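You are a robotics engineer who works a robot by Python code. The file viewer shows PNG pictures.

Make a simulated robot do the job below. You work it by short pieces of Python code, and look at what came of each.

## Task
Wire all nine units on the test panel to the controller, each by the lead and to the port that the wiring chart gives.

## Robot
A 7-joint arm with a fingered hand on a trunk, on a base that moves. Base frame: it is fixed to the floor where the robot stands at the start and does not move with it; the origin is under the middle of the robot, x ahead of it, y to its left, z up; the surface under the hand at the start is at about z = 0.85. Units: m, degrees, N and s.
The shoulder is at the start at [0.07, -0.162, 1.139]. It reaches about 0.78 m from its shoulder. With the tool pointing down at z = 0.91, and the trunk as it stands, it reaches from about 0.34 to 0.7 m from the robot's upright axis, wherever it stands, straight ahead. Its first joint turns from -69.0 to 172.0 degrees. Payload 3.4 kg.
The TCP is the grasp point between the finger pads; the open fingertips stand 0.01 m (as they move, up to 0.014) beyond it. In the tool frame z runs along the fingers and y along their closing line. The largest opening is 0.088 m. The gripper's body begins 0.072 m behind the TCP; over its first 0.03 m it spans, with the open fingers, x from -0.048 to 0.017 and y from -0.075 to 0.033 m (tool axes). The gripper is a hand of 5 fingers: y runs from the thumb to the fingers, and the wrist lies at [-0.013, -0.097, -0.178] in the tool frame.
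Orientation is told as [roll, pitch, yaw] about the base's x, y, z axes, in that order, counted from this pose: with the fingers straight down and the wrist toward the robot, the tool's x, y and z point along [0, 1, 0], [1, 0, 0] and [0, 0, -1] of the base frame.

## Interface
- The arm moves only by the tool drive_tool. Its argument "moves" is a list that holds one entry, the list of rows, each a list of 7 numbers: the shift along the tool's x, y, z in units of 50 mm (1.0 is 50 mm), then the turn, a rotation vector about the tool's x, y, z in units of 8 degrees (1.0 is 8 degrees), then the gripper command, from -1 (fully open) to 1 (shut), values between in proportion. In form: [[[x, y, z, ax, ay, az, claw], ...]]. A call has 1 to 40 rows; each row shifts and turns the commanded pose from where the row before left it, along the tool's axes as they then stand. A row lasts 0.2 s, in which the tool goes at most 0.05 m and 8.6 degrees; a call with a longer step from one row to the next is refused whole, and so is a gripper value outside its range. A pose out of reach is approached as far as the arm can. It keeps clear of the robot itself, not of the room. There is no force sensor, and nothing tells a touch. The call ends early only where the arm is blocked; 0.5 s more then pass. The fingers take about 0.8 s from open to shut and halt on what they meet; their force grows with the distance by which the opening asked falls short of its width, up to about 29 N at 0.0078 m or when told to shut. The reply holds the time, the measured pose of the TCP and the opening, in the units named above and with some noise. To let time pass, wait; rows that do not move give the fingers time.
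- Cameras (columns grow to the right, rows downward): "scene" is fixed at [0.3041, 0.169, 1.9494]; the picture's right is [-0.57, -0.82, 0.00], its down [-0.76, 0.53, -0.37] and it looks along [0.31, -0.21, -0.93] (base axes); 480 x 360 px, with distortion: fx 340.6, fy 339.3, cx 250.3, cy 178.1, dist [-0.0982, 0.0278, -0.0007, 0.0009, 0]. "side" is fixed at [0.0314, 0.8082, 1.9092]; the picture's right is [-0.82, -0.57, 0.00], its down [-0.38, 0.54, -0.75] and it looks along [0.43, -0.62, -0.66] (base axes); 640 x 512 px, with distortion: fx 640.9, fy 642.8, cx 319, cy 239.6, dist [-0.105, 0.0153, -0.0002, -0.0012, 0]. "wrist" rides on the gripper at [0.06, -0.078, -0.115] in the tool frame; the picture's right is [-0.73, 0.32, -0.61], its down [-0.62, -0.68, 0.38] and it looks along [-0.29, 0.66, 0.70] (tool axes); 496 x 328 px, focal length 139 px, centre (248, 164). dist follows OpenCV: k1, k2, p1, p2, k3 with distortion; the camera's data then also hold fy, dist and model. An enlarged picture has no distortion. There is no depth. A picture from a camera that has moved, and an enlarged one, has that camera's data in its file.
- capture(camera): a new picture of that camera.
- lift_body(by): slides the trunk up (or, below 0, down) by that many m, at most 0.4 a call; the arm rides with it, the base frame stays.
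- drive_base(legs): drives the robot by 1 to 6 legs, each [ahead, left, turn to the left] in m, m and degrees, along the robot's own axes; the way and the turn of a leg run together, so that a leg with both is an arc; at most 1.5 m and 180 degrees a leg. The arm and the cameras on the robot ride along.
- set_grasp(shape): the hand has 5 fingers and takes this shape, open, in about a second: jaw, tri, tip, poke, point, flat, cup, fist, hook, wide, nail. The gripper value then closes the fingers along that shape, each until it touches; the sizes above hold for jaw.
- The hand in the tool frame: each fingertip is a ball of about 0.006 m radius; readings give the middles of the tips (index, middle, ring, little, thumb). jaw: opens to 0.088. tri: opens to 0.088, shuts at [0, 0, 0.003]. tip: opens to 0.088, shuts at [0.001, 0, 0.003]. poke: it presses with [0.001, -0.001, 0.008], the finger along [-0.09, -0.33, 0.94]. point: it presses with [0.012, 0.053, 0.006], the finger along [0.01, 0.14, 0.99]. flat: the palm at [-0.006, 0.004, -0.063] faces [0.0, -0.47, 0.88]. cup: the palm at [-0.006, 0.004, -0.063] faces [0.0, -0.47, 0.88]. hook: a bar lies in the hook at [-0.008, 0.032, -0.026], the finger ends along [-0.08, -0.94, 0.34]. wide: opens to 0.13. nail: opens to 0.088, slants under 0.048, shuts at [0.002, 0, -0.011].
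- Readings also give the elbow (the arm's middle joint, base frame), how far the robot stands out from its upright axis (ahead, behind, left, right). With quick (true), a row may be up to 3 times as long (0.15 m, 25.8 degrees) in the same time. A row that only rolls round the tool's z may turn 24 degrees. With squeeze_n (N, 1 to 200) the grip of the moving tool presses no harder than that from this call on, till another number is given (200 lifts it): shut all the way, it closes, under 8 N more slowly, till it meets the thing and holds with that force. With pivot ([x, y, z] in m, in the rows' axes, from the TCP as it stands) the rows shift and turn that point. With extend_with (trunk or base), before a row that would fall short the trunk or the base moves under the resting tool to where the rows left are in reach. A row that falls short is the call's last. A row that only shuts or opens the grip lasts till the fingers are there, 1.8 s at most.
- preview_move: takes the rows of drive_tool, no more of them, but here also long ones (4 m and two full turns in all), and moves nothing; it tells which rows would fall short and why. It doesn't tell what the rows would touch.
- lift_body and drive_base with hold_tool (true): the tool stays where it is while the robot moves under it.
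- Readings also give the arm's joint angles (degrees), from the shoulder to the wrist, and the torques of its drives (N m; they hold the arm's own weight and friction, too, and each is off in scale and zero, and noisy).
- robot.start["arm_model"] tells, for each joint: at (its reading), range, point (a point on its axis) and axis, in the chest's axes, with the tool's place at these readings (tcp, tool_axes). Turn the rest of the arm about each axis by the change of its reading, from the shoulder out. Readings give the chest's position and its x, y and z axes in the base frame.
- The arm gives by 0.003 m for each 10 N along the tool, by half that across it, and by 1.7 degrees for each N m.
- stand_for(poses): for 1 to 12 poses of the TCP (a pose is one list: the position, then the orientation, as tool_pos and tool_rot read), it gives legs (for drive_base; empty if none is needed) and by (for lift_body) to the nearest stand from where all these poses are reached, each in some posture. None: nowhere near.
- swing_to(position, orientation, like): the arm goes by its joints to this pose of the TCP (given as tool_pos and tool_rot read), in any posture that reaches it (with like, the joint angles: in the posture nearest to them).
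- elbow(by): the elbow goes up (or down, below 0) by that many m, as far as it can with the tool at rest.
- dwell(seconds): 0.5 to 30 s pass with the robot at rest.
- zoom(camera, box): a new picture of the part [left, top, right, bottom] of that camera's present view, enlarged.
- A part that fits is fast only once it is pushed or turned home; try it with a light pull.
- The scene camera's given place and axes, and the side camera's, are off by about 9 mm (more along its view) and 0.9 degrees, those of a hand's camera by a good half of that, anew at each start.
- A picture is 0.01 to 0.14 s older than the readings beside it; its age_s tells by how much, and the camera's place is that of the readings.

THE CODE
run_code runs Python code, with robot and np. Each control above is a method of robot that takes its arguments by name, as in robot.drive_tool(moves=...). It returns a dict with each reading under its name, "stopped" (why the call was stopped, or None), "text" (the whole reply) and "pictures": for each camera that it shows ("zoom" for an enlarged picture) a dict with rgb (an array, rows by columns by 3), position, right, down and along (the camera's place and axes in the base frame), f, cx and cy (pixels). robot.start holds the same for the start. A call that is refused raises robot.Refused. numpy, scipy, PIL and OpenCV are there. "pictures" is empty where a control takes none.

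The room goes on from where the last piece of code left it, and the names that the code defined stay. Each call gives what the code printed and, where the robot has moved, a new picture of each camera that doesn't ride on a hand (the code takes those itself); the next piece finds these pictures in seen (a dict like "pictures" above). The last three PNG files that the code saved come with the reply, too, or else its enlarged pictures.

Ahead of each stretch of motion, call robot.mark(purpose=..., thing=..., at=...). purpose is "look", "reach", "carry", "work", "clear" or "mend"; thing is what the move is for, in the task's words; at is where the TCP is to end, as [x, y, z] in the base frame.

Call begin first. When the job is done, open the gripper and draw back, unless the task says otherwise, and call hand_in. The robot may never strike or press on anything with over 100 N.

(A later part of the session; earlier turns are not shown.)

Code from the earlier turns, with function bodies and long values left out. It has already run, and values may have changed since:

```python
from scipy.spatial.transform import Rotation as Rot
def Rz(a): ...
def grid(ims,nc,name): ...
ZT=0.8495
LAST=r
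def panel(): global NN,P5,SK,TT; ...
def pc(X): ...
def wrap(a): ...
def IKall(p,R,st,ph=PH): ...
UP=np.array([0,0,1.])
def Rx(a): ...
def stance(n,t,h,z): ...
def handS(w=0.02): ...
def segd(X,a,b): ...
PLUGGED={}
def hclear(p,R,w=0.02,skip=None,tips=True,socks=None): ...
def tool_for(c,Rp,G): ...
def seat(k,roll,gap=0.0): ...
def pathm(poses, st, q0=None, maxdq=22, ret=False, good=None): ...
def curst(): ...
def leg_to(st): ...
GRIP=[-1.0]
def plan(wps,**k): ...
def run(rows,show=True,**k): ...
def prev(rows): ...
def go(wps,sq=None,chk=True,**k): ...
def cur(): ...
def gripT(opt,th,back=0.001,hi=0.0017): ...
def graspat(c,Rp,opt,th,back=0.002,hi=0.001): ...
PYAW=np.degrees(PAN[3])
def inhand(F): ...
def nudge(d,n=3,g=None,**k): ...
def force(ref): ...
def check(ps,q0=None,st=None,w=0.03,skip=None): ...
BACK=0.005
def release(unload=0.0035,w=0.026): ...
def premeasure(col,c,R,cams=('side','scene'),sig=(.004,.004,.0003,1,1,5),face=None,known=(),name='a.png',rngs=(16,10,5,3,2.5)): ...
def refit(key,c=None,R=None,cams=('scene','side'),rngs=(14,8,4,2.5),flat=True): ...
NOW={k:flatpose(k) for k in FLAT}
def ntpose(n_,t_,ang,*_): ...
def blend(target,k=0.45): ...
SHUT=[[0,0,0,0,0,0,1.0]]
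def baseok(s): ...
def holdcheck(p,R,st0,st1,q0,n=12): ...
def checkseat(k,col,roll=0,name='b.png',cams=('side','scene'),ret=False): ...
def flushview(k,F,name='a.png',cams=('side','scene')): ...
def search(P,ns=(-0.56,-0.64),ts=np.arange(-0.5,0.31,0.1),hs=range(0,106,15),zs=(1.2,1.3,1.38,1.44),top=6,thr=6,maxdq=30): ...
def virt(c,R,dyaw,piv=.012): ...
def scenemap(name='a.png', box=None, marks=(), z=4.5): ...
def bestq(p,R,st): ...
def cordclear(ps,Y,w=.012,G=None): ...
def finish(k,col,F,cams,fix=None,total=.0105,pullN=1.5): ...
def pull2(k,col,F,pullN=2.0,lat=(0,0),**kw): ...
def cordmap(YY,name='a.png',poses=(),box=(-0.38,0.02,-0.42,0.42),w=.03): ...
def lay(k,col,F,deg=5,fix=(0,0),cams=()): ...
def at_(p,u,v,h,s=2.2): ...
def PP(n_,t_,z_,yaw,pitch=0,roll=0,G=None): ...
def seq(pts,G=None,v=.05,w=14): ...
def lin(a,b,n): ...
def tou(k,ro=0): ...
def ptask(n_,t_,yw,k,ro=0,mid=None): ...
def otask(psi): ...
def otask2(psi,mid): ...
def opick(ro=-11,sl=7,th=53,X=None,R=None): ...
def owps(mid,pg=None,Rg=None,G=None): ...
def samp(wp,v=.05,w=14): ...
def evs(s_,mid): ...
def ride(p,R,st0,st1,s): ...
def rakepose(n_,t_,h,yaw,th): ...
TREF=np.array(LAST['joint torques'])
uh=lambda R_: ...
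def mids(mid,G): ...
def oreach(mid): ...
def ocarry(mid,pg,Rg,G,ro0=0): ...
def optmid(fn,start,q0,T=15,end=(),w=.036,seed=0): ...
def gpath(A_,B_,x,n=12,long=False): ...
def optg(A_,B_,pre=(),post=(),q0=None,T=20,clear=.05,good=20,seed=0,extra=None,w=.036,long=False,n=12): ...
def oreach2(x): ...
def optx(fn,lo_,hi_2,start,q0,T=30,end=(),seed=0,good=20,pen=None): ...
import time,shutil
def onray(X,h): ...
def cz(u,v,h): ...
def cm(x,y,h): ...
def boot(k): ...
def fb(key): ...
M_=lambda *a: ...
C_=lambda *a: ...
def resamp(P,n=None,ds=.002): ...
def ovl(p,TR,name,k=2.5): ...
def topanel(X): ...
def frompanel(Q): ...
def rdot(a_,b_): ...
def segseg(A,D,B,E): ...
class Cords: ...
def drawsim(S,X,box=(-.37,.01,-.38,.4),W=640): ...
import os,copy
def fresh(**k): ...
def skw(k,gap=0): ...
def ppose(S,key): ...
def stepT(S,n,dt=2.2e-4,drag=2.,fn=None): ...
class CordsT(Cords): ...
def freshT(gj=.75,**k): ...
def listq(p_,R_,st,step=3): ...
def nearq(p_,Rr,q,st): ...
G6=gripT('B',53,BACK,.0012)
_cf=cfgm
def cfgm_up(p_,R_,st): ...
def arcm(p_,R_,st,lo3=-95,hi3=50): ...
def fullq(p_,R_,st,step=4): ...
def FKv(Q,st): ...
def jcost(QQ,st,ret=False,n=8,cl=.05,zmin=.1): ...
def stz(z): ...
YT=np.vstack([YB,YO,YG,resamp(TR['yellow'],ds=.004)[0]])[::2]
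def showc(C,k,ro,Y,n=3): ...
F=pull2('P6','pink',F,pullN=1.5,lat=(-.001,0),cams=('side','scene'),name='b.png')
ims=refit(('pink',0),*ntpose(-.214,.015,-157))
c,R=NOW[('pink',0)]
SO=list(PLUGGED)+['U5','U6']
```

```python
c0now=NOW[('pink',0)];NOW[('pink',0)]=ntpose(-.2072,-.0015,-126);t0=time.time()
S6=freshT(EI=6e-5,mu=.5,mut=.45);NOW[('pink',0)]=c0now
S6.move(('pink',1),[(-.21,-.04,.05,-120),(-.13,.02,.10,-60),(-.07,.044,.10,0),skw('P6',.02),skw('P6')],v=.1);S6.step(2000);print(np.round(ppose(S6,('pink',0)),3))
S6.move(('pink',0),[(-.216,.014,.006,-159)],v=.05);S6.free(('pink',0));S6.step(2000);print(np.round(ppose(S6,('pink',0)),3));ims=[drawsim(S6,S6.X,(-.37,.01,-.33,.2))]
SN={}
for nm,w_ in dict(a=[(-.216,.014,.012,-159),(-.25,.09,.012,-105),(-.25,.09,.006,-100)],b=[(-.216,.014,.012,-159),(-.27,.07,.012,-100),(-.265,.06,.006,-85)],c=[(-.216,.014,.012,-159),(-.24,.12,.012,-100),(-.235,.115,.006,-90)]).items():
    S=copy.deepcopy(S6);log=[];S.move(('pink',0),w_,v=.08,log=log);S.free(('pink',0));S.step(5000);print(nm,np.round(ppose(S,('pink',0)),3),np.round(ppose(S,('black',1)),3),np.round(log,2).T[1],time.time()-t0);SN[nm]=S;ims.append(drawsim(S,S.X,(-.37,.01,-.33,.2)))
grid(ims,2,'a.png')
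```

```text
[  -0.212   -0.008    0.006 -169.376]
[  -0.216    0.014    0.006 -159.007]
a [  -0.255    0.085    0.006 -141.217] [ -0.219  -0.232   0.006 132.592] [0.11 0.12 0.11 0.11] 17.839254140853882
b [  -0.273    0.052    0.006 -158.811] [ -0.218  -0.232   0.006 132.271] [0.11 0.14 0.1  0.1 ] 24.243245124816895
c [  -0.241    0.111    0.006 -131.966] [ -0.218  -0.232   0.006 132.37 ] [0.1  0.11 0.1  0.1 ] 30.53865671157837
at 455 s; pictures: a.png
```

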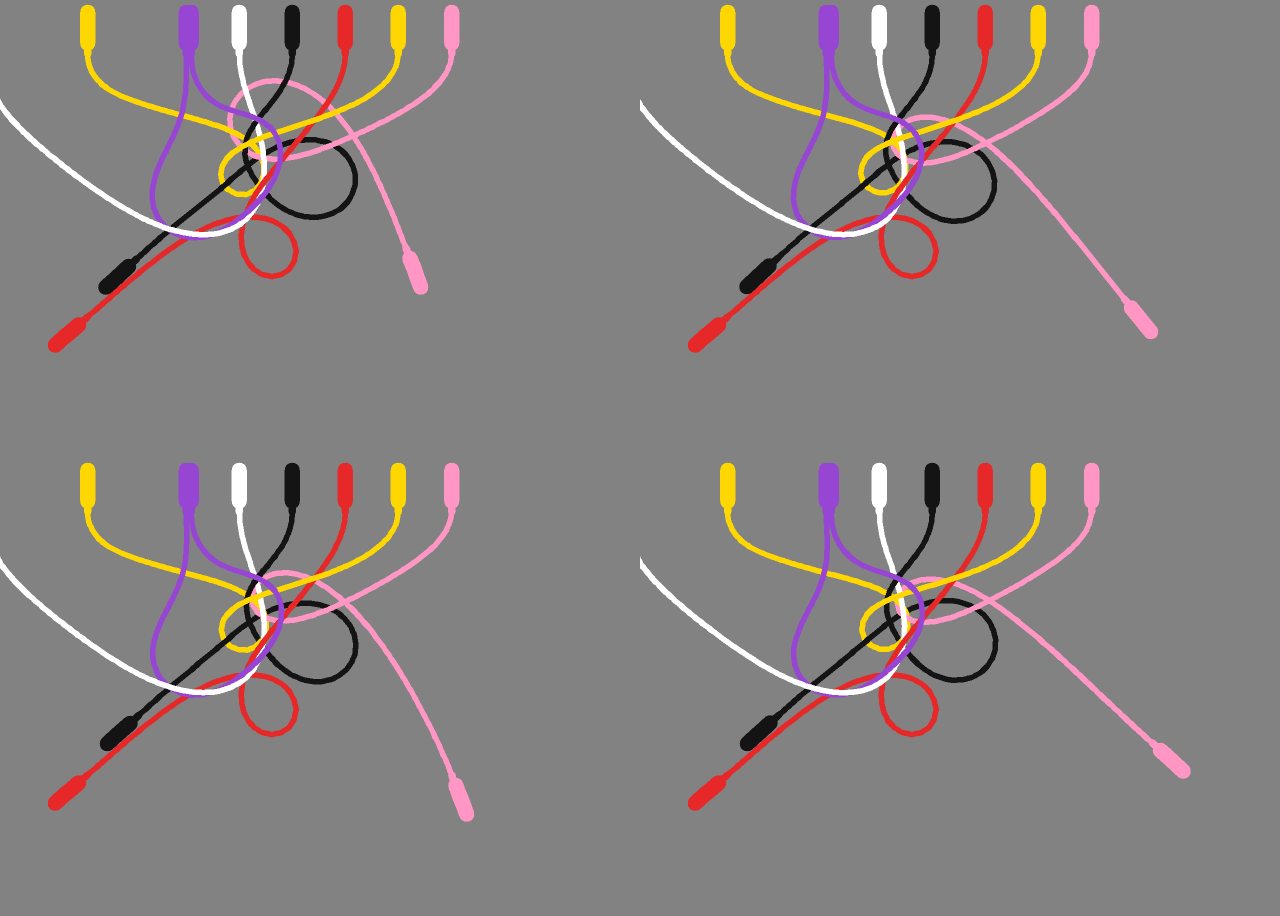

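```python
def u9task(n_,t_,yw,dy=0,mid=(-.2,.2),ro=0,cw=False,hm=.09,pt=0):
    a_=PP(n_,t_,ZT+.006,yw+dy,0,0,G6);y0=yw+dy+(360 if cw else 0);pts=[a_,(a_[0]+UP*.04,a_[1])]
    for s in np.linspace(0,1,6)[1:]:
        P_=(1-s)**2*np.array([n_,t_,.046])+2*s*(1-s)*np.array([mid[0],mid[1],hm])+s*s*np.array([-.075,.34,.14]);pts.append(PP(P_[0],P_[1],ZT+P_[2],y0*(1-s),pt*4*s*(1-s),ro*s,G6))
    return samp(pts+[tool_for(*seat('U9',ro,0),G6)],v=.05,w=14)
t0=time.time()
for nm,a_ in dict(asis=(-.216,.014,-159,0),asis15=(-.216,.014,-159,15),c=(-.24,.11,-132,0),c12=(-.24,.11,-132,12),d=(-.22,.17,-120,0),e=(-.2,.22,-110,0)).items():
    best=[]
    for kw in (dict(mid=(-.2,.2)),dict(mid=(-.1,.15),pt=10,ro=15),dict(mid=(-.25,.25),pt=10,ro=-15)):
        P=u9task(*a_,**kw);best+=[(*o_,kw) for o_ in search(P,ns=(-.64,-.72,-.8),ts=np.arange(-.1,.51,.1),hs=range(60,151,15),zs=(1.15,1.22,1.3,1.38),top=2,maxdq=28)]
    best.sort(key=lambda x:-x[0]);print(nm,best[:3],round(time.time()-t0))
```

```text
asis [] 1
asis15 [] 3
c [(11, -0.72, np.float64(0.3), 105, 1.22, {'mid': (-0.1, 0.15), 'pt': 10, 'ro': 15}), (11, -0.72, np.float64(0.2), 75, 1.3, {'mid': (-0.1, 0.15), 'pt': 10, 'ro': 15}), (10, -0.8, np.float64(0.2), 75, 1.22, {'mid': (-0.2, 0.2)})] 7
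c12 [(16, -0.72, np.float64(0.3), 90, 1.3, {'mid': (-0.1, 0.15), 'pt': 10, 'ro': 15}), (15, -0.72, np.float64(0.3), 105, 1.3, {'mid': (-0.1, 0.15), 'pt': 10, 'ro': 15}), (12, -0.8, np.float64(0.2), 75, 1.22, {'mid': (-0.2, 0.2)})] 13
d [(16, -0.72, np.float64(0.3), 90, 1.3, {'mid': (-0.1, 0.15), 'pt': 10, 'ro': 15}), (16, -0.8, np.float64(0.3), 90, 1.22, {'mid': (-0.1, 0.15), 'pt': 10, 'ro': 15}), (15, -0.8, np.float64(0.2), 60, 1.3, {'mid': (-0.2, 0.2)})] 19
e [(22, -0.72, np.float64(0.4), 105, 1.3, {'mid': (-0.1, 0.15), 'pt': 10, 'ro': 15}), (22, -0.72, np.float64(0.4), 90, 1.3, {'mid': (-0.1, 0.15), 'pt': 10, 'ro': 15}), (20, -0.8, np.float64(0.3), 75, 1.3, {'mid': (-0.2, 0.2)})] 27
at 455 s; pictures: none, as the robot has not moved
```

```python
t0=time.time();ims=[]
WR=[(-.26,-.27,.05,131),(-.21,-.19,.10,95),(-.14,-.08,.14,40),(-.08,0,.14,0),skw('U5',.02),skw('U5')]
WB=[(-.22,-.233,.04,133),(-.25,-.2,.07,115),(-.22,-.06,.11,70),(-.15,.05,.14,25),(-.08,.086,.14,0),skw('U6',.02),skw('U6')]
SL={}
for nm,S0 in dict(later=S6,now=SN['c']).items():
    S=copy.deepcopy(S0);log=[];S.move(('red',1),WR,v=.11);ims.append(drawsim(S,S.X,(-.33,.01,-.33,.2)));S.move(('black',1),WB,v=.11,log=log,every=.06);ims.append(drawsim(S,S.X,(-.33,.01,-.33,.2)));SL[nm]=S;print(nm,np.round(ppose(S,('pink',0)),3),np.round(log,2).T[1],time.time()-t0)
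grid(ims,2,'a.png')
```

```text
later [  -0.216    0.014    0.006 -159.119] [0.17 0.16 0.19 0.22 0.24 0.26 0.24 0.2  0.16 0.17] 18.580779552459717
now [  -0.241    0.111    0.006 -132.083] [0.16 0.15 0.17 0.21 0.24 0.27 0.27 0.26 0.27 0.26] 44.56868815422058
at 455 s; pictures: a.png
```

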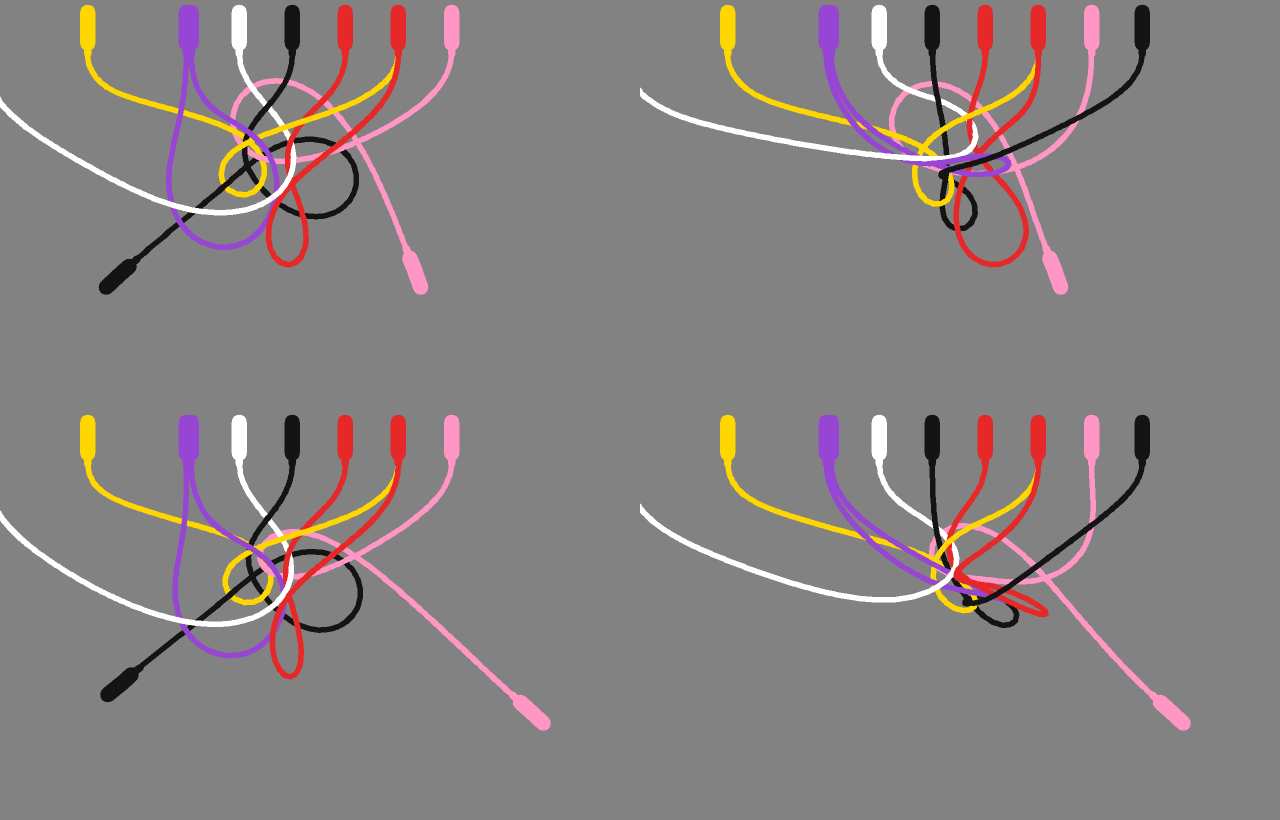

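```python
c,R=NOW[('pink',0)];st=curst()
for tgt in [(-.245,.135,-125),(-.23,.16,-118)]:
    S=copy.deepcopy(S6);log=[];S.move(('pink',0),[(-.216,.014,.010,-159),(-.24,.07,.010,-140),(tgt[0],tgt[1],.010,tgt[2]),(tgt[0],tgt[1],.006,tgt[2])],v=.08,log=log);S.free(('pink',0));S.step(4000);pp=ppose(S,('pink',0));print(tgt,np.round(pp,3),np.round(ppose(S,('black',1)),3))
    best=[]
    for kw in (dict(mid=(-.2,.2)),dict(mid=(-.1,.15),pt=10,ro=15)):
        best+=[(*o_,kw) for o_ in search(u9task(pp[0],pp[1],pp[3],5,**kw),ns=(-.66,-.72,-.8),ts=np.arange(.1,.51,.05),hs=range(60,121,10),zs=(1.22,1.3,1.36),top=2,maxdq=28)]
    best.sort(key=lambda x:-x[0]);print('   ',best[:2])
for th in (30,40,52):
    P=[graspat(cc,Rr@Rz(180),'B',th,0,.0012)[:2] for cc,Rr in [(c,R),ntpose(-.24,.07,-140),ntpose(-.24,.145,-122)]]
    m,qs=pathm(samp(P),st,ret=True,good=25);print(th,round(m),None if qs is None else (qs[0].round(),qs[-1].round()))
```

```text
(-0.245, 0.135, -125) [  -0.245    0.134    0.006 -126.023] [ -0.217  -0.231   0.006 132.118]
    [(17, -0.72, np.float64(0.3), 90, 1.3, {'mid': (-0.1, 0.15), 'pt': 10, 'ro': 15}), (17, -0.72, np.float64(0.25), 80, 1.36, {'mid': (-0.1, 0.15), 'pt': 10, 'ro': 15})]
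(-0.23, 0.16, -118) [  -0.23     0.159    0.006 -118.551] [ -0.216  -0.229   0.006 130.759]
    [(21, -0.72, np.float64(0.35), 100, 1.3, {'mid': (-0.1, 0.15), 'pt': 10, 'ro': 15}), (19, -0.8, np.float64(0.3), 90, 1.3, {'mid': (-0.2, 0.2)})]
30 14 (array([-18.,  87., -69.,  90.,  84.,  43., -46.]), array([-52.,  76., -41.,  58.,  30.,  67., -32.]))
40 8 (array([-55.,  36.,  28.,  91., -53.,  21.,  38.]), array([-58.,  48.,  21.,  53., -28.,  73., -12.]))
52 -99 None
at 455 s; pictures: none, as the robot has not moved
```

```python
def cfgm_dn(p_,R_,st):
    Q,m=_cf(p_,R_,st)
    return (None,None) if Q is None else (Q,np.where(Q[...,2]>-25,m,-99))
def dragposes(th,sl,ro=0,tg=(-.232,.155,-120)):
    return [graspat(cc,Rr@Rz(180+sl)@Rx(ro),'B',th,0,.0012)[:2] for cc,Rr in [(c,R),ntpose(-.235,.075,-140),ntpose(*tg)]]
for nm,s_ in dict(S1=st,Sa=stance(-.56,-.1,45,1.38),Sb=stance(-.56,0,60,1.38),Sc=stance(-.56,0,45,1.38),Sd=stance(-.56,-.05,52,1.33)).items():
    for fam in (cfgm_dn,_cf):
        cfgm=fam;out=[]
        try:
            for th in (0,15,30,40,50):
                for sl in (0,-12):
                    for ro in (-12,0,12):
                        m,qs=pathm(samp(dragposes(th,sl,ro)),s_,ret=True,good=30)
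                        if m>0:out.append((round(m),th,sl,ro,qs[0].round().astype(int).tolist(),qs[-1].round().astype(int).tolist()))
        finally:cfgm=_cf
        out.sort(reverse=True);print(nm,fam.__name__,out[:1],[x for x in out if x[3]==0 and x[2]==0][:1])
```

```text
S1 cfgm_dn [(15, 0, 0, 0, [-48, 81, -16, 73, 0, 38, 46], [-49, 75, -19, 54, -20, 66, 18])] [(15, 0, 0, 0, [-48, 81, -16, 73, 0, 38, 46], [-49, 75, -19, 54, -20, 66, 18])]
S1 cfgm [(34, 15, 0, -12, [-29, 92, -48, 92, 69, 16, -23], [-21, 89, -79, 74, 37, 46, -30])] [(16, 15, 0, 0, [-46, 88, -35, 84, 55, 34, -9], [-44, 80, -45, 56, 16, 65, -13])]
Sa cfgm_dn [(20, 0, 0, 0, [-41, 68, -21, 94, -50, 26, 64], [-45, 72, -24, 77, -48, 49, 22])] [(20, 0, 0, 0, [-41, 68, -21, 94, -50, 26, 64], [-45, 72, -24, 77, -48, 49, 22])]
Sa cfgm [(40, 0, -12, -12, [4, 80, -80, 104, -12, -4, 48], [-25, 83, -62, 89, -15, 20, 10])] [(38, 0, 0, 0, [-19, 77, -54, 94, -14, 19, 35], [-19, 79, -62, 77, -28, 43, 11])]
Sb cfgm_dn [(22, 40, 0, -12, [148, 115, 124, 109, -65, -47, 57], [143, 109, 110, 82, -123, -52, 90])] [(21, 40, 0, 0, [145, 116, 126, 101, 92, 47, -97], [136, 114, 125, 71, 32, 59, -64])]
Sb cfgm [(35, 15, -12, 0, [6, 75, -98, 107, -71, -42, 107], [-1, 78, -108, 86, -125, -46, 128])] [(33, 15, 0, 0, [5, 77, -95, 104, 97, 33, -70], [6, 78, -112, 85, 43, 42, -50])]
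Sc cfgm_dn [(32, 0, 0, 0, [-25, 57, -22, 100, 88, -34, -76], [-34, 69, -24, 90, 111, -49, -131])] [(32, 0, 0, 0, [-25, 57, -22, 100, 88, -34, -76], [-34, 69, -24, 90, 111, -49, -131])]
Sc cfgm [(41, 0, 0, 0, [26, 72, -95, 100, -28, 6, 60], [26, 78, -104, 90, -35, 32, 29])] [(41, 0, 0, 0, [26, 72, -95, 100, -28, 6, 60], [26, 78, -104, 90, -35, 32, 29])]
Sd cfgm_dn [(23, 40, -12, -12, [146, 107, 123, 121, -59, -55, 56], [142, 99, 106, 92, -116, -57, 88])] [(18, 40, 0, 0, [142, 104, 125, 111, 89, 48, -96], [136, 102, 120, 78, 34, 63, -67])]
Sd cfgm [(28, 0, 0, 12, [-8, 85, -74, 99, 30, 33, 0], [5, 85, -95, 81, -7, 53, -1])] [(26, 30, 0, 0, [15, 82, -111, 113, 96, 48, -87], [-11, 84, -97, 85, 39, 55, -64])]
at 455 s; pictures: none, as the robot has not moved
```

```python
def ltask(key,k,dy=0,th=53,mid=(-.2,-.12),hm=.12,pt=0,ro=0,rm=0):
    cc,Rr=NOW[key];cv,Rv=virt(cc,Rr,dy,.005);a_,b_,G_=graspat(cv,Rv,'B',th,BACK,.0012);q=topanel(cv)[0];y0=wrap(np.degrees(np.arctan2(Rv[1,0],Rv[0,0]))-PYAW);pts=[(a_,b_),(a_+UP*.045,b_)];tk=topanel(SK[k])[0][1]
    for s in np.linspace(0,1,7)[1:]:
        P_=(1-s)**2*np.array([q[0],q[1],.051])+2*s*(1-s)*np.array([mid[0],mid[1],hm])+s*s*np.array([-.075,tk,.15]);pts.append(PP(P_[0],P_[1],ZT+P_[2],y0*(1-s),pt*4*s*(1-s),ro*s+rm*4*s*(1-s),G_))
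    return samp(pts+[tool_for(*seat(k,ro,0),G_)],v=.05,w=14)
t0=time.time();TB={}
for nm,P in dict(red=ltask(('red',1),'U5',-8),black=ltask(('black',1),'U6',-8,mid=(-.24,-.08)),drag=samp(dragposes(15,0))).items():
    TB[nm]={o_[1:]:o_[0] for o_ in search(P,ns=(-.54,-.56,-.6),ts=(-.12,-.06,0,.06,.1),hs=range(20,81,10),zs=(1.3,1.35,1.4,1.44),top=0,maxdq=28,thr=3)};print(nm,len(TB[nm]),sorted([(v,k) for k,v in TB[nm].items()])[-2:],time.time()-t0)
o=sorted([(min(TB[n_].get(k,-9) for n_ in TB),[TB[n_].get(k,-9) for n_ in TB],k) for k in TB['red']],reverse=True)
for x in o[:12]:print(x)
```

```text
red 98 [(21, (-0.6, -0.12, 50, 1.3)), (21, (-0.56, -0.12, 40, 1.35))] 4.6999359130859375
black 39 [(12, (-0.56, -0.12, 50, 1.35)), (13, (-0.56, -0.06, 40, 1.3))] 6.914843559265137
drag 261 [(53, (-0.56, 0.06, 50, 1.44)), (53, (-0.56, 0.1, 50, 1.44))] 10.325838804244995
(12, [16, 12, 30], (-0.56, -0.12, 50, 1.35))
(11, [21, 11, 25], (-0.6, -0.12, 50, 1.3))
(10, [12, 10, 28], (-0.6, 0, 60, 1.3))
(9, [17, 9, 27], (-0.56, -0.06, 40, 1.35))
(9, [14, 9, 22], (-0.56, 0, 50, 1.35))
(9, [10, 9, 14], (-0.56, -0.06, 30, 1.3))
(9, [9, 10, 14], (-0.56, -0.06, 50, 1.3))
(8, [19, 8, 28], (-0.56, -0.12, 50, 1.4))
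(8, [18, 8, 34], (-0.56, -0.12, 30, 1.35))
(8, [14, 12, 8], (-0.56, -0.12, 30, 1.3))
(8, [9, 8, 30], (-0.6, -0.12, 40, 1.3))
(8, [9, 8, 21], (-0.56, -0.12, 60, 1.4))
at 455 s; pictures: none, as the robot has not moved
```

```python
for key in (('red',1),('black',1)):
    cc,Rr=NOW[key]
    for dy_ in (0,-10,-20):
        for th in (45,52):
            for ro in (0,8,-8):
                cv,Rv=virt(cc,Rr,dy_,.005);a_,b_,G_=graspat(cv,Rv@Rx(ro),'B',th,BACK,.0012+abs(ro)*.00015);H=handS(.02);Xh=topanel(a_+H[:,:3]@b_.T);d=[hclear(a_,b_,.02,tips=False)]
                Xw=a_+H[15:,:3]@b_.T;dd=np.min([np.minimum(segd(Xw,SK[k]-NN*.003,SK[k]-NN*.022)-.0075,segd(Xw,SK[k]-NN*.022,SK[k]-NN*.04)-.003)-H[15:,3] for k in PLUGGED],0)
                if ro>=0 or (dy_==0 and th==52):print(key[0],dy_,th,ro,'plugs %.0f'%(dd.min()*1e3),dd.argmin()+15,'cam',Xh[22].round(3),'wrist',Xh[21].round(3),[bestq(a_,b_,stance(*s_))[0] for s_ in [(-.56,-.12,50,1.35),(-.56,-.06,40,1.3),(-.56,0,55,1.35),(-.6,-.12,50,1.3)]])
```

```text
red 0 45 0 plugs 18 21 cam [-0.111 -0.225  0.058] wrist [-0.115 -0.245  0.145] [25, 20, 19, 20]
red 0 45 8 plugs 3 21 cam [-0.106 -0.229  0.046] wrist [-0.101 -0.257  0.131] [16, 11, 6, 11]
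red 0 52 0 plugs 11 21 cam [-0.107 -0.221  0.041] wrist [-0.104 -0.233  0.129] [22, 17, 14, 16]
red 0 52 8 plugs -1 21 cam [-0.104 -0.224  0.03 ] wrist [-0.092 -0.244  0.116] [12, 7, 0, 7]
red 0 52 -8 plugs 28 21 cam [-0.112 -0.217  0.054] wrist [-0.118 -0.221  0.143] [29, 25, 26, 23]
red -10 45 0 plugs 32 21 cam [-0.121 -0.199  0.058] wrist [-0.121 -0.219  0.145] [31, 27, 28, 26]
red -10 45 8 plugs 14 21 cam [-0.115 -0.202  0.046] wrist [-0.106 -0.229  0.131] [22, 19, 17, 18]
red -10 52 0 plugs 23 21 cam [-0.118 -0.194  0.041] wrist [-0.113 -0.206  0.129] [28, 25, 25, 23]
red -10 52 8 plugs 17 21 cam [-0.115 -0.197  0.03 ] wrist [-0.099 -0.214  0.116] [19, 17, 13, 14]
red -20 45 0 plugs 38 21 cam [-0.136 -0.175  0.058] wrist [-0.133 -0.195  0.145] [38, 35, 36, 32]
red -20 45 8 plugs 23 21 cam [-0.129 -0.177  0.046] wrist [-0.115 -0.202  0.131] [29, 28, 27, 25]
red -20 52 0 plugs 29 21 cam [-0.134 -0.17   0.041] wrist [-0.127 -0.18   0.129] [35, 33, 34, 30]
red -20 52 8 plugs 17 21 cam [-0.13  -0.172  0.03 ] wrist [-0.112 -0.186  0.116] [26, 26, 24, 22]
black 0 45 0 plugs -12 21 cam [-0.062 -0.188  0.058] wrist [-0.066 -0.208  0.145] [18, 13, 12, 11]
black 0 45 8 plugs -19 21 cam [-0.057 -0.193  0.047] wrist [-0.053 -0.221  0.132] [-6, -9, -3, 3]
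black 0 52 0 plugs -28 21 cam [-0.058 -0.185  0.041] wrist [-0.056 -0.196  0.13 ] [3, 1, 6, 7]
black 0 52 8 plugs -18 21 cam [-0.055 -0.187  0.03 ] wrist [-0.043 -0.208  0.117] [-12, -13, -11, -13]
black 0 52 -8 plugs -25 21 cam [-0.063 -0.181  0.054] wrist [-0.069 -0.184  0.143] [22, 17, 18, 15]
black -10 45 0 plugs -22 21 cam [-0.071 -0.162  0.058] wrist [-0.072 -0.182  0.145] [23, 20, 20, 17]
black -10 45 8 plugs -31 21 cam [-0.066 -0.166  0.047] wrist [-0.057 -0.192  0.132] [7, 4, 8, 8]
black -10 52 0 plugs -34 21 cam [-0.068 -0.158  0.041] wrist [-0.064 -0.169  0.13 ] [19, 17, 15, 13]
black -10 52 8 plugs -37 21 cam [-0.065 -0.16   0.03 ] wrist [-0.05  -0.178  0.117] [-2, -4, -1, 0]
black -20 45 0 plugs -12 21 cam [-0.085 -0.138  0.058] wrist [-0.083 -0.158  0.145] [30, 27, 29, 24]
black -20 45 8 plugs -31 21 cam [-0.079 -0.14   0.047] wrist [-0.066 -0.165  0.132] [20, 19, 17, 14]
black -20 52 0 plugs -11 21 cam [-0.083 -0.133  0.041] wrist [-0.077 -0.143  0.13 ] [25, 25, 25, 20]
black -20 52 8 plugs -22 21 cam [-0.079 -0.135  0.03 ] wrist [-0.062 -0.15   0.117] [15, 16, 13, 10]
at 455 s; pictures: none, as the robot has not moved
```

```python
def ltask(key,k,dy=0,th=53,rp=0,mid=(-.2,-.12),hm=.12,pt=0,ro=0,rm=0):
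    cc,Rr=NOW[key];cv,Rv=virt(cc,Rr,dy,.005);a_,b_,G_=graspat(cv,Rv@Rx(rp),'B',th,BACK,.0012+abs(rp)*.00015);q=topanel(cv)[0];y0=wrap(np.degrees(np.arctan2(Rv[1,0],Rv[0,0]))-PYAW);pts=[(a_,b_),(a_+UP*.045,b_)];tk=topanel(SK[k])[0][1]
    for s in np.linspace(0,1,7)[1:]:
        P_=(1-s)**2*np.array([q[0],q[1],.051])+2*s*(1-s)*np.array([mid[0],mid[1],hm])+s*s*np.array([-.075,tk,.15]);pts.append(PP(P_[0],P_[1],ZT+P_[2],y0*(1-s)+dy*.5*s,pt*4*s*(1-s),rp*(1-s)+ro*s+rm*4*s*(1-s),G_))
    e_=tool_for(*seat(k,ro,0),G_);return samp(pts+[(e_[0],Rz(dy*.5)@e_[1])],v=.05,w=14)
t0=time.time();TB={}
for nm,P in dict(red=ltask(('red',1),'U5',-8,53,-4),black=ltask(('black',1),'U6',-17,52,-7,mid=(-.24,-.08)),drag=samp(dragposes(15,0))).items():
    TB[nm]={o_[1:]:o_[0] for o_ in search(P,ns=(-.56,-.6,-.64),ts=(-.12,-.06,0,.06),hs=range(30,81,10),zs=(1.27,1.325,1.38),top=0,maxdq=28,thr=3)};print(nm,len(TB[nm]),sorted([(v,k) for k,v in TB[nm].items()])[-2:],time.time()-t0)
o=sorted([(min(TB[n_].get(k,-9) for n_ in TB),[TB[n_].get(k,-9) for n_ in TB],k) for k in TB['red']],reverse=True)
for x in o[:14]:print(x)
```

```text
red 133 [(23, (-0.6, -0.12, 50, 1.325)), (23, (-0.56, -0.12, 40, 1.38))] 5.313225507736206
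black 125 [(23, (-0.6, -0.12, 50, 1.325)), (23, (-0.56, -0.06, 40, 1.38))] 9.802505016326904
drag 200 [(43, (-0.6, 0.06, 50, 1.38)), (45, (-0.6, 0.06, 40, 1.38))] 12.392956495285034
(21, [21, 23, 42], (-0.56, -0.06, 40, 1.38))
(21, [21, 21, 27], (-0.6, -0.12, 40, 1.325))
(19, [19, 21, 34], (-0.56, -0.12, 30, 1.38))
(18, [23, 18, 33], (-0.56, -0.12, 40, 1.38))
(18, [18, 18, 20], (-0.64, -0.12, 50, 1.27))
(17, [18, 17, 28], (-0.56, 0, 50, 1.38))
(17, [17, 19, 34], (-0.6, -0.06, 50, 1.38))
(17, [17, 17, 36], (-0.6, -0.06, 40, 1.325))
(16, [16, 22, 26], (-0.6, -0.12, 50, 1.27))
(16, [16, 19, 32], (-0.56, -0.12, 30, 1.325))
(16, [16, 19, 20], (-0.64, 0, 70, 1.27))
(16, [16, 18, 27], (-0.6, -0.12, 30, 1.325))
(16, [16, 17, 38], (-0.6, 0, 60, 1.38))
(16, [16, 17, 26], (-0.6, -0.12, 40, 1.38))
at 455 s; pictures: none, as the robot has not moved
```

```python
p,R_=cur();q0=np.array(LAST['joint angles']);st=curst();c,R=NOW[('pink',0)]
PRd=ltask(('red',1),'U5',-8,53,-4)
for s_ in [(-.6,-.12,40,st[3]),(-.59,-.1,43,st[3])]:
  SC_=stance(*s_);print(s_,leg_to(SC_),pathm(PRd,SC_,maxdq=28),pathm(ltask(('black',1),'U6',-17,52,-7,mid=(-.24,-.08)),SC_,maxdq=28))
  for th in (15,25,35,45):
    D=dragposes(th,0);Hh=(D[0][0]+UP*.08,D[0][1]);P=samp([(p,R_),(p-NN*.035+UP*.045,R_),(p-NN*.11+UP*.07-TT*.01,Rot.from_rotvec(Rot.from_matrix(Hh[1]@R_.T).as_rotvec()*.5).as_matrix()@R_),Hh],v=.04,w=10)
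    m,qs=pathm(P,st,q0=q0,maxdq=24,ret=True,good=20)
    if qs is None:print(th,'no');continue
    m2,q2=holdcheck(*Hh,st,SC_,qs[-1]);m3,q3=pathm(samp([Hh]+D),SC_,q0=q2,ret=True,good=20) if q2 is not None else (-99,None)
    print(th,round(m),qs[-1].round(),m2,q2,round(m3),None if q3 is None else q3[-1].round())
```

```text
(-0.6, -0.12, 40, 1.3257) [0.22367651041564554, -0.019455475260573316, -31.30909216130678] 20.59706516971839 21.37058974192132
15 16 [-48.  36.  52.  98.  91. -65. -88.] 13 [-53.  38.  39. 117.  91. -67. -97.] 7 [ -57.   61.   17.   76.  118.  -71. -165.]
25 19 [-47.  28.  54. 103.  87. -60. -95.] 14 [ -52.   29.   42.  119.   89.  -65. -107.] -99 None
35 20 [ -42.   20.   57.  106.   83.  -59. -105.] 15 [ -51.   20.   45.  119.   90.  -64. -120.] -99 None
45 20 [ -37.   11.   61.  107.   82.  -59. -118.] 16 [ -49.   12.   48.  117.   94.  -65. -135.] -99 None
(-0.59, -0.1, 43, 1.3257) [0.21108685855050682, -0.04469239979700374, -28.30909216130678] 18.657180233143265 11.674193406006623
15 16 [-48.  36.  52.  98.  91. -65. -88.] 11 [-55.  34.  40. 121.  88. -66. -94.] 7 [ -59.   52.   25.   81.  109.  -74. -159.]
25 19 [-47.  28.  54. 103.  87. -60. -95.] 13 [ -51.   22.   44.  122.   85.  -68. -106.] 1 [ -56.   45.   31.   77.  109.  -80. -171.]
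35 20 [ -42.   20.   57.  106.   83.  -59. -105.] 14 [ -52.   15.   46.  122.   88.  -64. -119.] -99 None
45 20 [ -37.   11.   61.  107.   82.  -59. -118.] 16 [ -49.    7.   49.  120.   92.  -65. -134.] -99 None
at 455 s; pictures: none, as the robot has not moved
```

```python
SC_=stance(-.6,-.12,40,st[3])
def arcq(p_,R_,st,step=4):
    Q,m=cfgm(p_,R_,st)
    if Q is None:print('out');return
    for i in range(0,Q.shape[1],step):
        b_=m[:,i].argmax()
        if m[b_,i]>3:print('  ',i,[round(x) for x in m[:,i]],Q[b_|1,i].round().astype(int),pc(IKall(p_,R_,st)[1][i]).round(2))
for nm,s_ in (('S1',st),('Sc',SC_)):
    for th in (15,40):
        D=dragposes(th,0);print(nm,th,'hover');arcq(D[0][0]+UP*.06,D[0][1],s_)
D=dragposes(15,0);print('Sc end');arcq(*D[-1],SC_);print('Sc red');arcq(*PRd[0],SC_,2)
```

```text
S1 15 hover
   36 [4, 4, -15, -15] [ 99  60 143  95  94  69 -21] [-0.26 -0.01  1.32]
   40 [7, 7, 0, 0] [114  69 140  95  84  57 -21] [-0.26  0.04  1.34]
   44 [9, 20, 9, 26] [-40 104 -53  95  72  44 -17] [-0.26  0.09  1.35]
   48 [-102, -102, 0, 47] [ 12 100 -91  95  55  33  -8] [-0.28  0.14  1.35]
   52 [-52, -52, 3, 18] [  62  104 -129   95   28   24   11] [-0.3   0.19  1.34]
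   56 [-27, -27, -5, 6] [  87  112 -141   95  -11   22   43] [-0.32  0.23  1.31]
   60 [-12, -12, 4, 4] [ 102  121 -143   95  -45   28   69] [-0.35  0.25  1.27]
   64 [0, 0, 6, 6] [ 114  129 -141   95  -65   39   82] [-0.38  0.27  1.23]
   68 [10, 10, 10, 10] [-56  43  44  95 -79  51  88] [-0.41  0.27  1.19]
   72 [18, 18, 2, 2] [-46  35  49  95 -90  63  89] [-0.43  0.25  1.15]
   76 [5, 5, -4, -4] [-36  29  55  95 -99  76  88] [-0.45  0.22  1.11]
S1 40 hover
   44 [5, 5, 25, 25] [-15  96 -78 103  96  56 -63] [-0.27  0.13  1.33]
   48 [-52, -52, 4, 4] [  62  101 -143  103   88   42  -64] [-0.29  0.18  1.33]
   68 [8, 8, -3, -3] [-58  30  42 103 -79  31  64] [-0.47  0.29  1.17]
   72 [18, 18, -11, -11] [-48  22  49 103 -89  44  67] [-0.5   0.27  1.13]
   76 [23, 23, -18, -18] [-39  15  57 103 -97  58  66] [-0.53  0.23  1.09]
   80 [10, 10, -24, -24] [ -28    9   66  103 -105   71   63] [-0.54  0.19  1.06]
Sc 15 hover
   44 [0, 0, 8, 8] [-58 112 -33 114  72  37 -44] [-0.18  0.12  1.36]
   48 [16, 16, 23, 30] [-31 102 -49 114  53  24 -31] [-0.22  0.17  1.35]
   52 [-76, -76, -4, 30] [  38   99 -107  114   12   16    5] [-0.26  0.21  1.34]
   56 [-30, -30, 5, 5] [  84  107 -142  114  -40   20   51] [-0.31  0.24  1.31]
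   68 [11, 11, 1, 1] [-55  42  34 114 -87  59  81] [-0.43  0.23  1.18]
   72 [8, 8, -1, -1] [-46  32  39 114 -94  73  80] [-0.46  0.2   1.13]
Sc 40 hover
   44 [12, 12, 18, 18] [-48  97 -45 115  80  49 -80] [-0.23  0.18  1.32]
   68 [8, 8, -7, -7] [-58  26  36 115 -79  47  47] [-0.51  0.21  1.16]
   72 [16, 16, -16, -16] [-50  17  43 115 -88  62  49] [-0.53  0.17  1.12]
   76 [5, 5, -25, -25] [-40   8  51 115 -95  76  49] [-0.54  0.12  1.08]
Sc end
   48 [-4, 29, -4, 19] [-29  87 -52  76 -12  52 -13] [-0.25  0.19  1.28]
   56 [1, 4, -25, -25] [-62  70   8  76 -48  63   9] [-0.32  0.23  1.25]
   60 [7, 9, -16, -16] [-57  61  17  76 -62  71  15] [-0.35  0.24  1.23]
Sc red
   56 [-5, 11, -45, -45] [  69   35 -136   71  -11   58  -33] [-0.16 -0.08  1.21]
   58 [4, 21, -49, -49] [  65   37 -126   71  -20   60  -27] [-0.16 -0.06  1.2 ]
   60 [13, 19, -54, -54] [  60   40 -117   71  -29   62  -22] [-0.17 -0.04  1.19]
   62 [9, 17, -59, -59] [  55   41 -107   71  -37   64  -17] [-0.17 -0.03  1.18]
   64 [5, 13, -64, -64] [ 50  42 -96  71 -45  68 -13] [-0.18 -0.02  1.16]
   66 [2, 10, -70, -70] [ 44  42 -85  71 -53  71 -10] [-0.19 -0.01  1.15]
   68 [-1, 5, -76, -76] [ 38  41 -75  71 -60  76  -7] [-0.2  -0.    1.13]
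at 455 s; pictures: none, as the robot has not moved
```

```python
def u9task2(n_,t_,yw,th,rp=0,mid=(-.2,.2),ro=0,hm=.09,pt=0):
    G_=gripT('B',th,BACK,.0012);a_=PP(n_,t_,ZT+.006,yw,0,rp,G_);pts=[a_,(a_[0]+UP*.04,a_[1])]
    for s in np.linspace(0,1,7)[1:]:
        P_=(1-s)**2*np.array([n_,t_,.046])+2*s*(1-s)*np.array([mid[0],mid[1],hm])+s*s*np.array([-.075,.34,.14]);pts.append(PP(P_[0],P_[1],ZT+P_[2],yw*(1-s),pt*4*s*(1-s),rp*(1-s)+ro*s,G_))
    return samp(pts+[tool_for(*seat('U9',ro,0),G_)],v=.05,w=14)
t0=time.time()
for th in (30,38,45):
    for yw in (-159,-147):
        best=[]
        for kw in (dict(mid=(-.2,.2),rp=8,pt=-10),dict(mid=(-.12,.12),pt=0,ro=15,rp=8)):
            best+=[(*o_,kw) for o_ in search(u9task2(-.216,.014,yw,th,**kw),ns=(-.58,-.65,-.72),ts=np.arange(0,.41,.1),hs=range(70,141,10),zs=(1.2,1.27,1.35),top=1,maxdq=28,thr=2)]
        best.sort(key=lambda x:-x[0]);print(th,yw,best[:2],round(time.time()-t0))
```

```text
30 -159 [] 2
30 -147 [] 4
38 -159 [] 5
38 -147 [(6, -0.72, np.float64(0.2), 90, 1.27, {'mid': (-0.2, 0.2), 'rp': 8, 'pt': -10}), (4, -0.72, np.float64(0.2), 80, 1.27, {'mid': (-0.12, 0.12), 'pt': 0, 'ro': 15, 'rp': 8})] 7
45 -159 [] 8
45 -147 [(5, -0.72, np.float64(0.1), 70, 1.27, {'mid': (-0.2, 0.2), 'rp': 8, 'pt': -10}), (3, -0.72, np.float64(0.2), 90, 1.2, {'mid': (-0.12, 0.12), 'pt': 0, 'ro': 15, 'rp': 8})] 9
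at 455 s; pictures: none, as the robot has not moved
```

```python
def dragposes(th,sl,ro=0,tg=(-.232,.155,-120),back=0):
    return [graspat(cc,Rr@Rz(180+sl)@Rx(ro),'B',th,back,.0012+abs(ro)*.00015)[:2] for cc,Rr in [(c,R),ntpose((tg[0]-.216)/2-.005,(tg[1]+.014)/2,(tg[2]-159)/2),ntpose(*tg)]]
out=[]
for th in (5,15,25,35,45):
    for ro in (-8,0,8):
        for ye in (-150,-135,-122):
            D=dragposes(th,0,ro,(-.232,.15,ye));Hh=(D[0][0]+UP*.05,D[0][1]);P=samp([(p,R_),(p-NN*.035+UP*.045,R_),(p-NN*.12+UP*.06-TT*.015,Rot.from_rotvec(Rot.from_matrix(Hh[1]@R_.T).as_rotvec()*.6).as_matrix()@R_),Hh]+D,v=.04,w=10)
            m,qs=pathm(P,st,q0=q0,maxdq=24,ret=True,good=25)
            if m>0:out.append((round(m),th,ro,ye,qs[-1].round().astype(int).tolist()))
out.sort(reverse=True)
for ye in (-150,-135,-122):
    for x in [x for x in out if x[3]==ye][:4]:print(x)
```

```text
(17, 35, -8, -150, [-49, 19, 58, 81, 99, -63, -145])
(15, 35, 0, -150, [-51, 24, 53, 72, 115, -64, -152])
(14, 25, -8, -150, [-50, 23, 57, 81, 93, -67, -132])
(13, 45, -8, -150, [-44, 13, 64, 78, 100, -66, -159])
(12, 35, -8, -135, [-52, 27, 53, 72, 107, -69, -160])
(12, 25, -8, -135, [-54, 32, 49, 74, 104, -68, -147])
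(11, 15, -8, -135, [-55, 38, 45, 74, 102, -69, -136])
(10, 25, 0, -135, [-56, 39, 40, 63, 122, -70, -156])
(10, 25, -8, -122, [-56, 39, 43, 69, 110, -71, -160])
(10, 5, 0, -122, [-56, 62, 13, 56, 135, -71, -153])
(9, 15, -8, -122, [-57, 44, 39, 70, 107, -71, -148])
(9, 5, -8, -122, [-57, 50, 34, 70, 106, -72, -138])
at 455 s; pictures: none, as the robot has not moved
```

```python
release(0.002,0.024)
p,R_=cur();D=dragposes(30,0,-5,(-.232,.15,-135));pg,Rg=D[0];half=lambda f:Rot.from_rotvec(Rot.from_matrix(Rg@R_.T).as_rotvec()*f).as_matrix()@R_
wp=[(p-NN*.025+UP*.04,R_),(p-NN*.09+UP*.065-TT*.015,half(.4)),(p-NN*.165+UP*.045-TT*.025,half(.85)),(pg+UP*.05,Rg),(pg+UP*.02,Rg)]
ps,rows=plan(wp);check(ps,skip='P6');ps2,rows2=plan(wp+D);print(len(rows2),prev(rows2));print([int(cordclear([a_],YT,.024)[0]*1e3) for a_ in ps])
```

```text
rows 11 clear 0.0139 sphere 0 row 0 margin 20 [ -38.   21.   50.   97.   76.  -58. -105.]
16 every row is in reach
[-13, -3, 3, 6, 4, 0, -4, 8, 13, 12, 13]
at 456 s; pictures: scene, side
```

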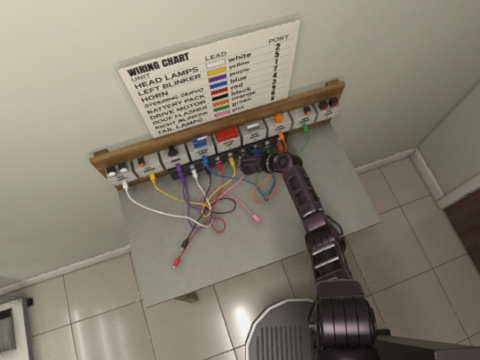

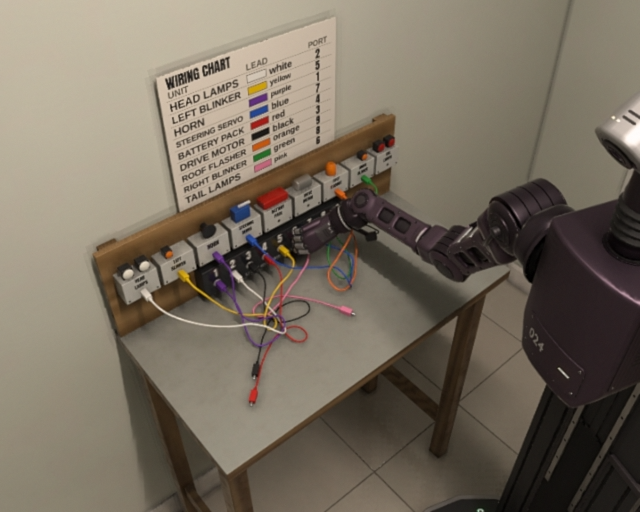

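```python
wp=[(p-NN*.025+UP*.045,R_),(p-NN*.09+UP*.08-TT*.025,half(.4)),(p-NN*.175+UP*.06-TT*.033,half(.85)),(pg+UP*.055,Rg),(pg+UP*.02,Rg)]
ps,rows=plan(wp);print([int(cordclear([a_],YT,.024)[0]*1e3) for a_ in ps],prev(plan(wp+D)[1]))
robot.mark(purpose='reach',thing='free plug of the pink lead',at=[float(a) for a in pg])
if go(wp):
    F=premeasure('pink',c,R);F6=checkseat('P6','pink',-6,name='b.png')
```

```text
[-12, -1, 8, 16, 17, 3, -3, -3, 13, 15, 12, 13] every row is in reach
t 459.1 stop None pos [0.5363, -0.0129, 0.8843] rot [-30.0, 4.9, 96.3] w 0.0254 q [-35.9, 19.7, 52.0, 97.9, 73.4, -61.0, -105.0] base [0.0154, 0.0888, 56.1] chest z 1.3249
err n,t,z mm [-0.87 -1.69  1.32] rot [0.05 0.05 0.03]
cam shift [ 1.92 -0.51 -0.53] sd [0.38 0.34 0.71] face [(0, None)]
plug [('wrist', 98, 0.21), ('side', 60, 0.16), ('scene', 0, None)] sd [0.16 0.23 0.28 0.86 0.29 0.24]
plug moved mm [ 0.1 -0.2  0.1] turned [ 0.1 -0.  -0. ]
P6 pink front [-0.35 -0.24  0.28] rpy [-7.4  0.   1.1] [83, 65]
at 459 s; pictures: scene, side, a.png, b.png
```

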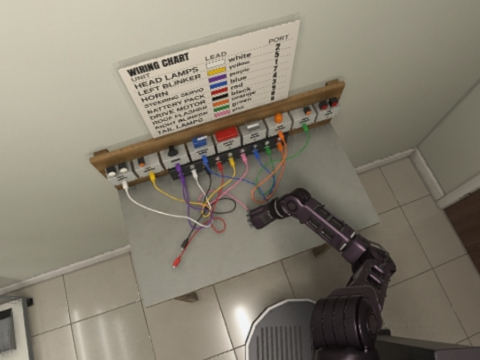

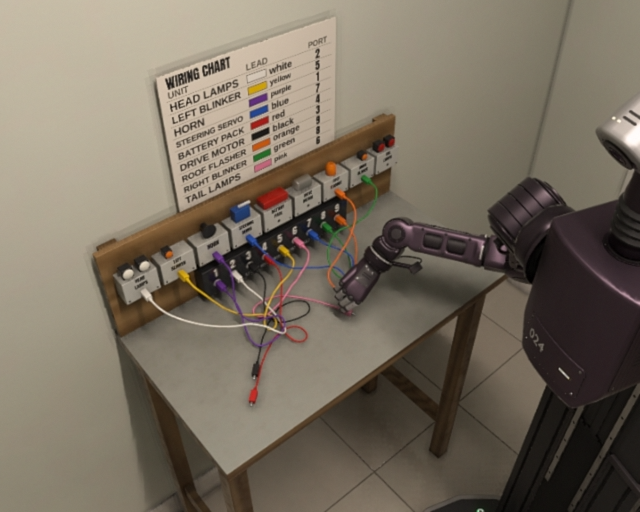

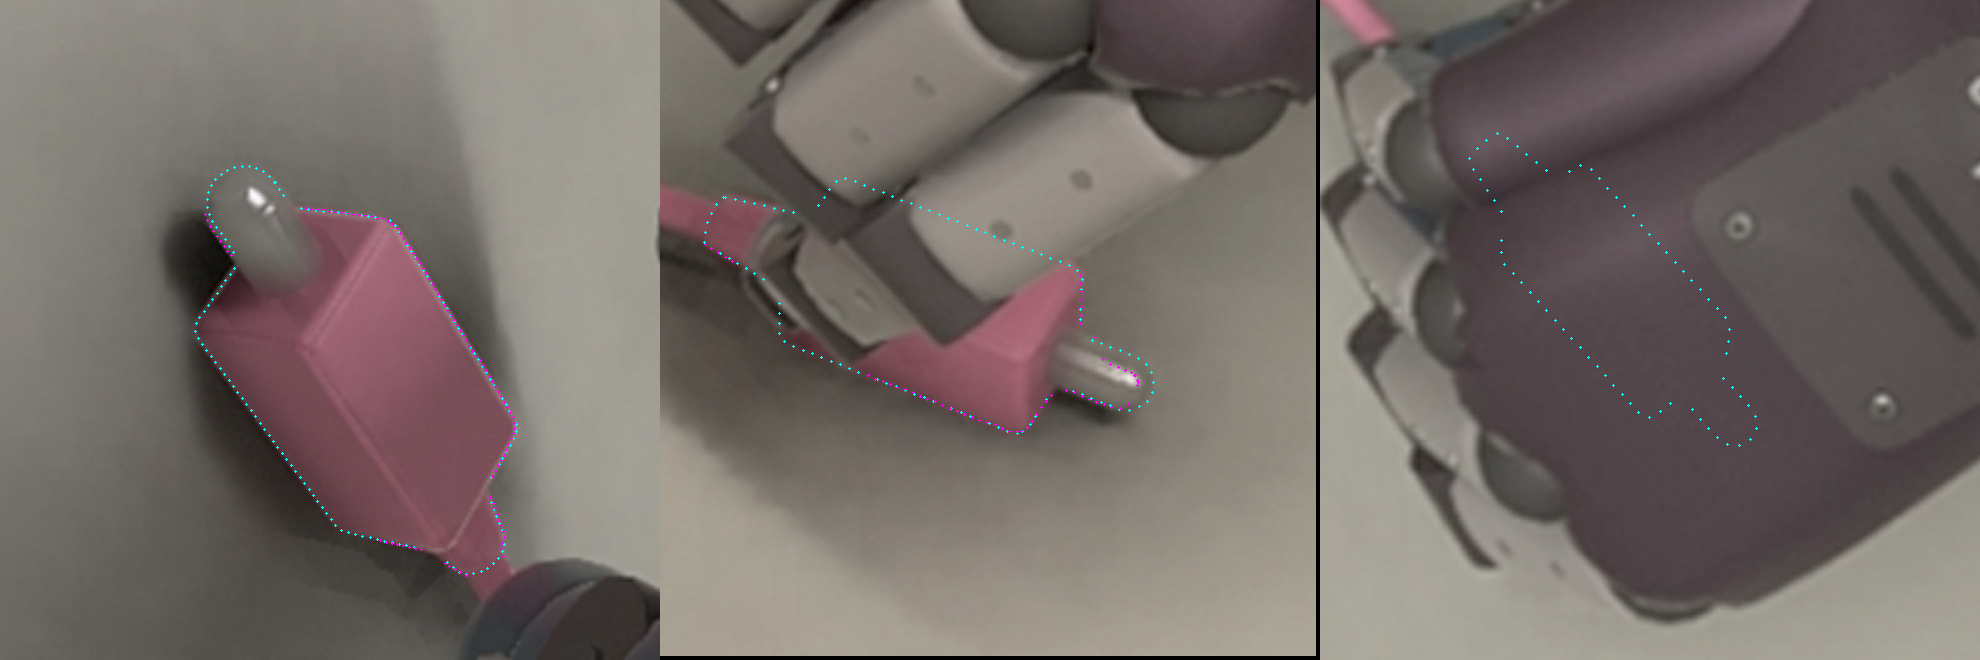

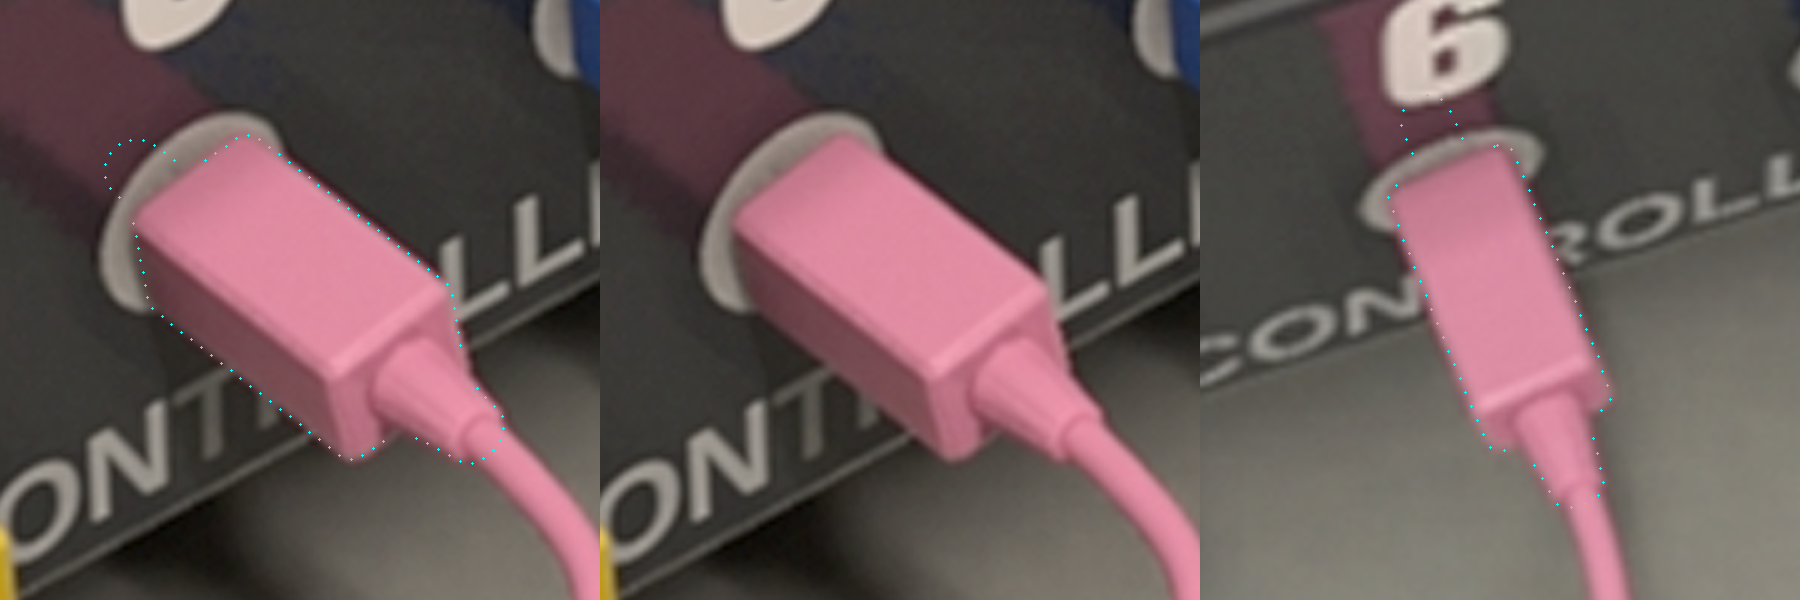

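```python
c,R=F['c'],Rz(np.degrees(np.arctan2(F['R'][1,0],F['R'][0,0])));D=dragposes(30,0,-5,(-.235,.15,-132));pg,Rg=D[0];blend(wp[-1],.7)
ps,rows=plan([(pg,Rg)],v=0.008);run(rows+[[0,0,0,0,0,0,GRIP[0]]]+SHUT*4,squeeze_n=8);print(LAST['fingertips'][0],LAST['fingertips'][4])
F2=premeasure('pink',c,R,sig=(.0015,.0015,.0005,5,3,4));G=inhand(F2);scenemap('b.png',(-0.33,0.0,-0.3,0.23))
```

```text
t 463.0 stop None pos [0.5361, -0.0135, 0.8623] rot [-30.0, 5.0, 96.2] w 0.0074 q [-34.5, 19.2, 50.5, 93.8, 73.7, -59.1, -108.6] base [0.0154, 0.0888, 56.1] chest z 1.3249
[0.0011, 0.0088, 0.0039] [0.0002, -0.0121, 0.0018]
cam shift [ 0.37 -0.06  0.11] sd [0.77 0.96 1.15] face [(0, None)]
plug [('wrist', 68, 0.14), ('side', 0, None), ('scene', 0, None)] sd [1.12 1.09 0.48 3.57 1.87 1.73]
plug moved mm [ 0.6 -0.2 -0. ] turned [ 2.4 -1.1  1.3]
at 463 s; pictures: scene, side, a.png, b.png
```

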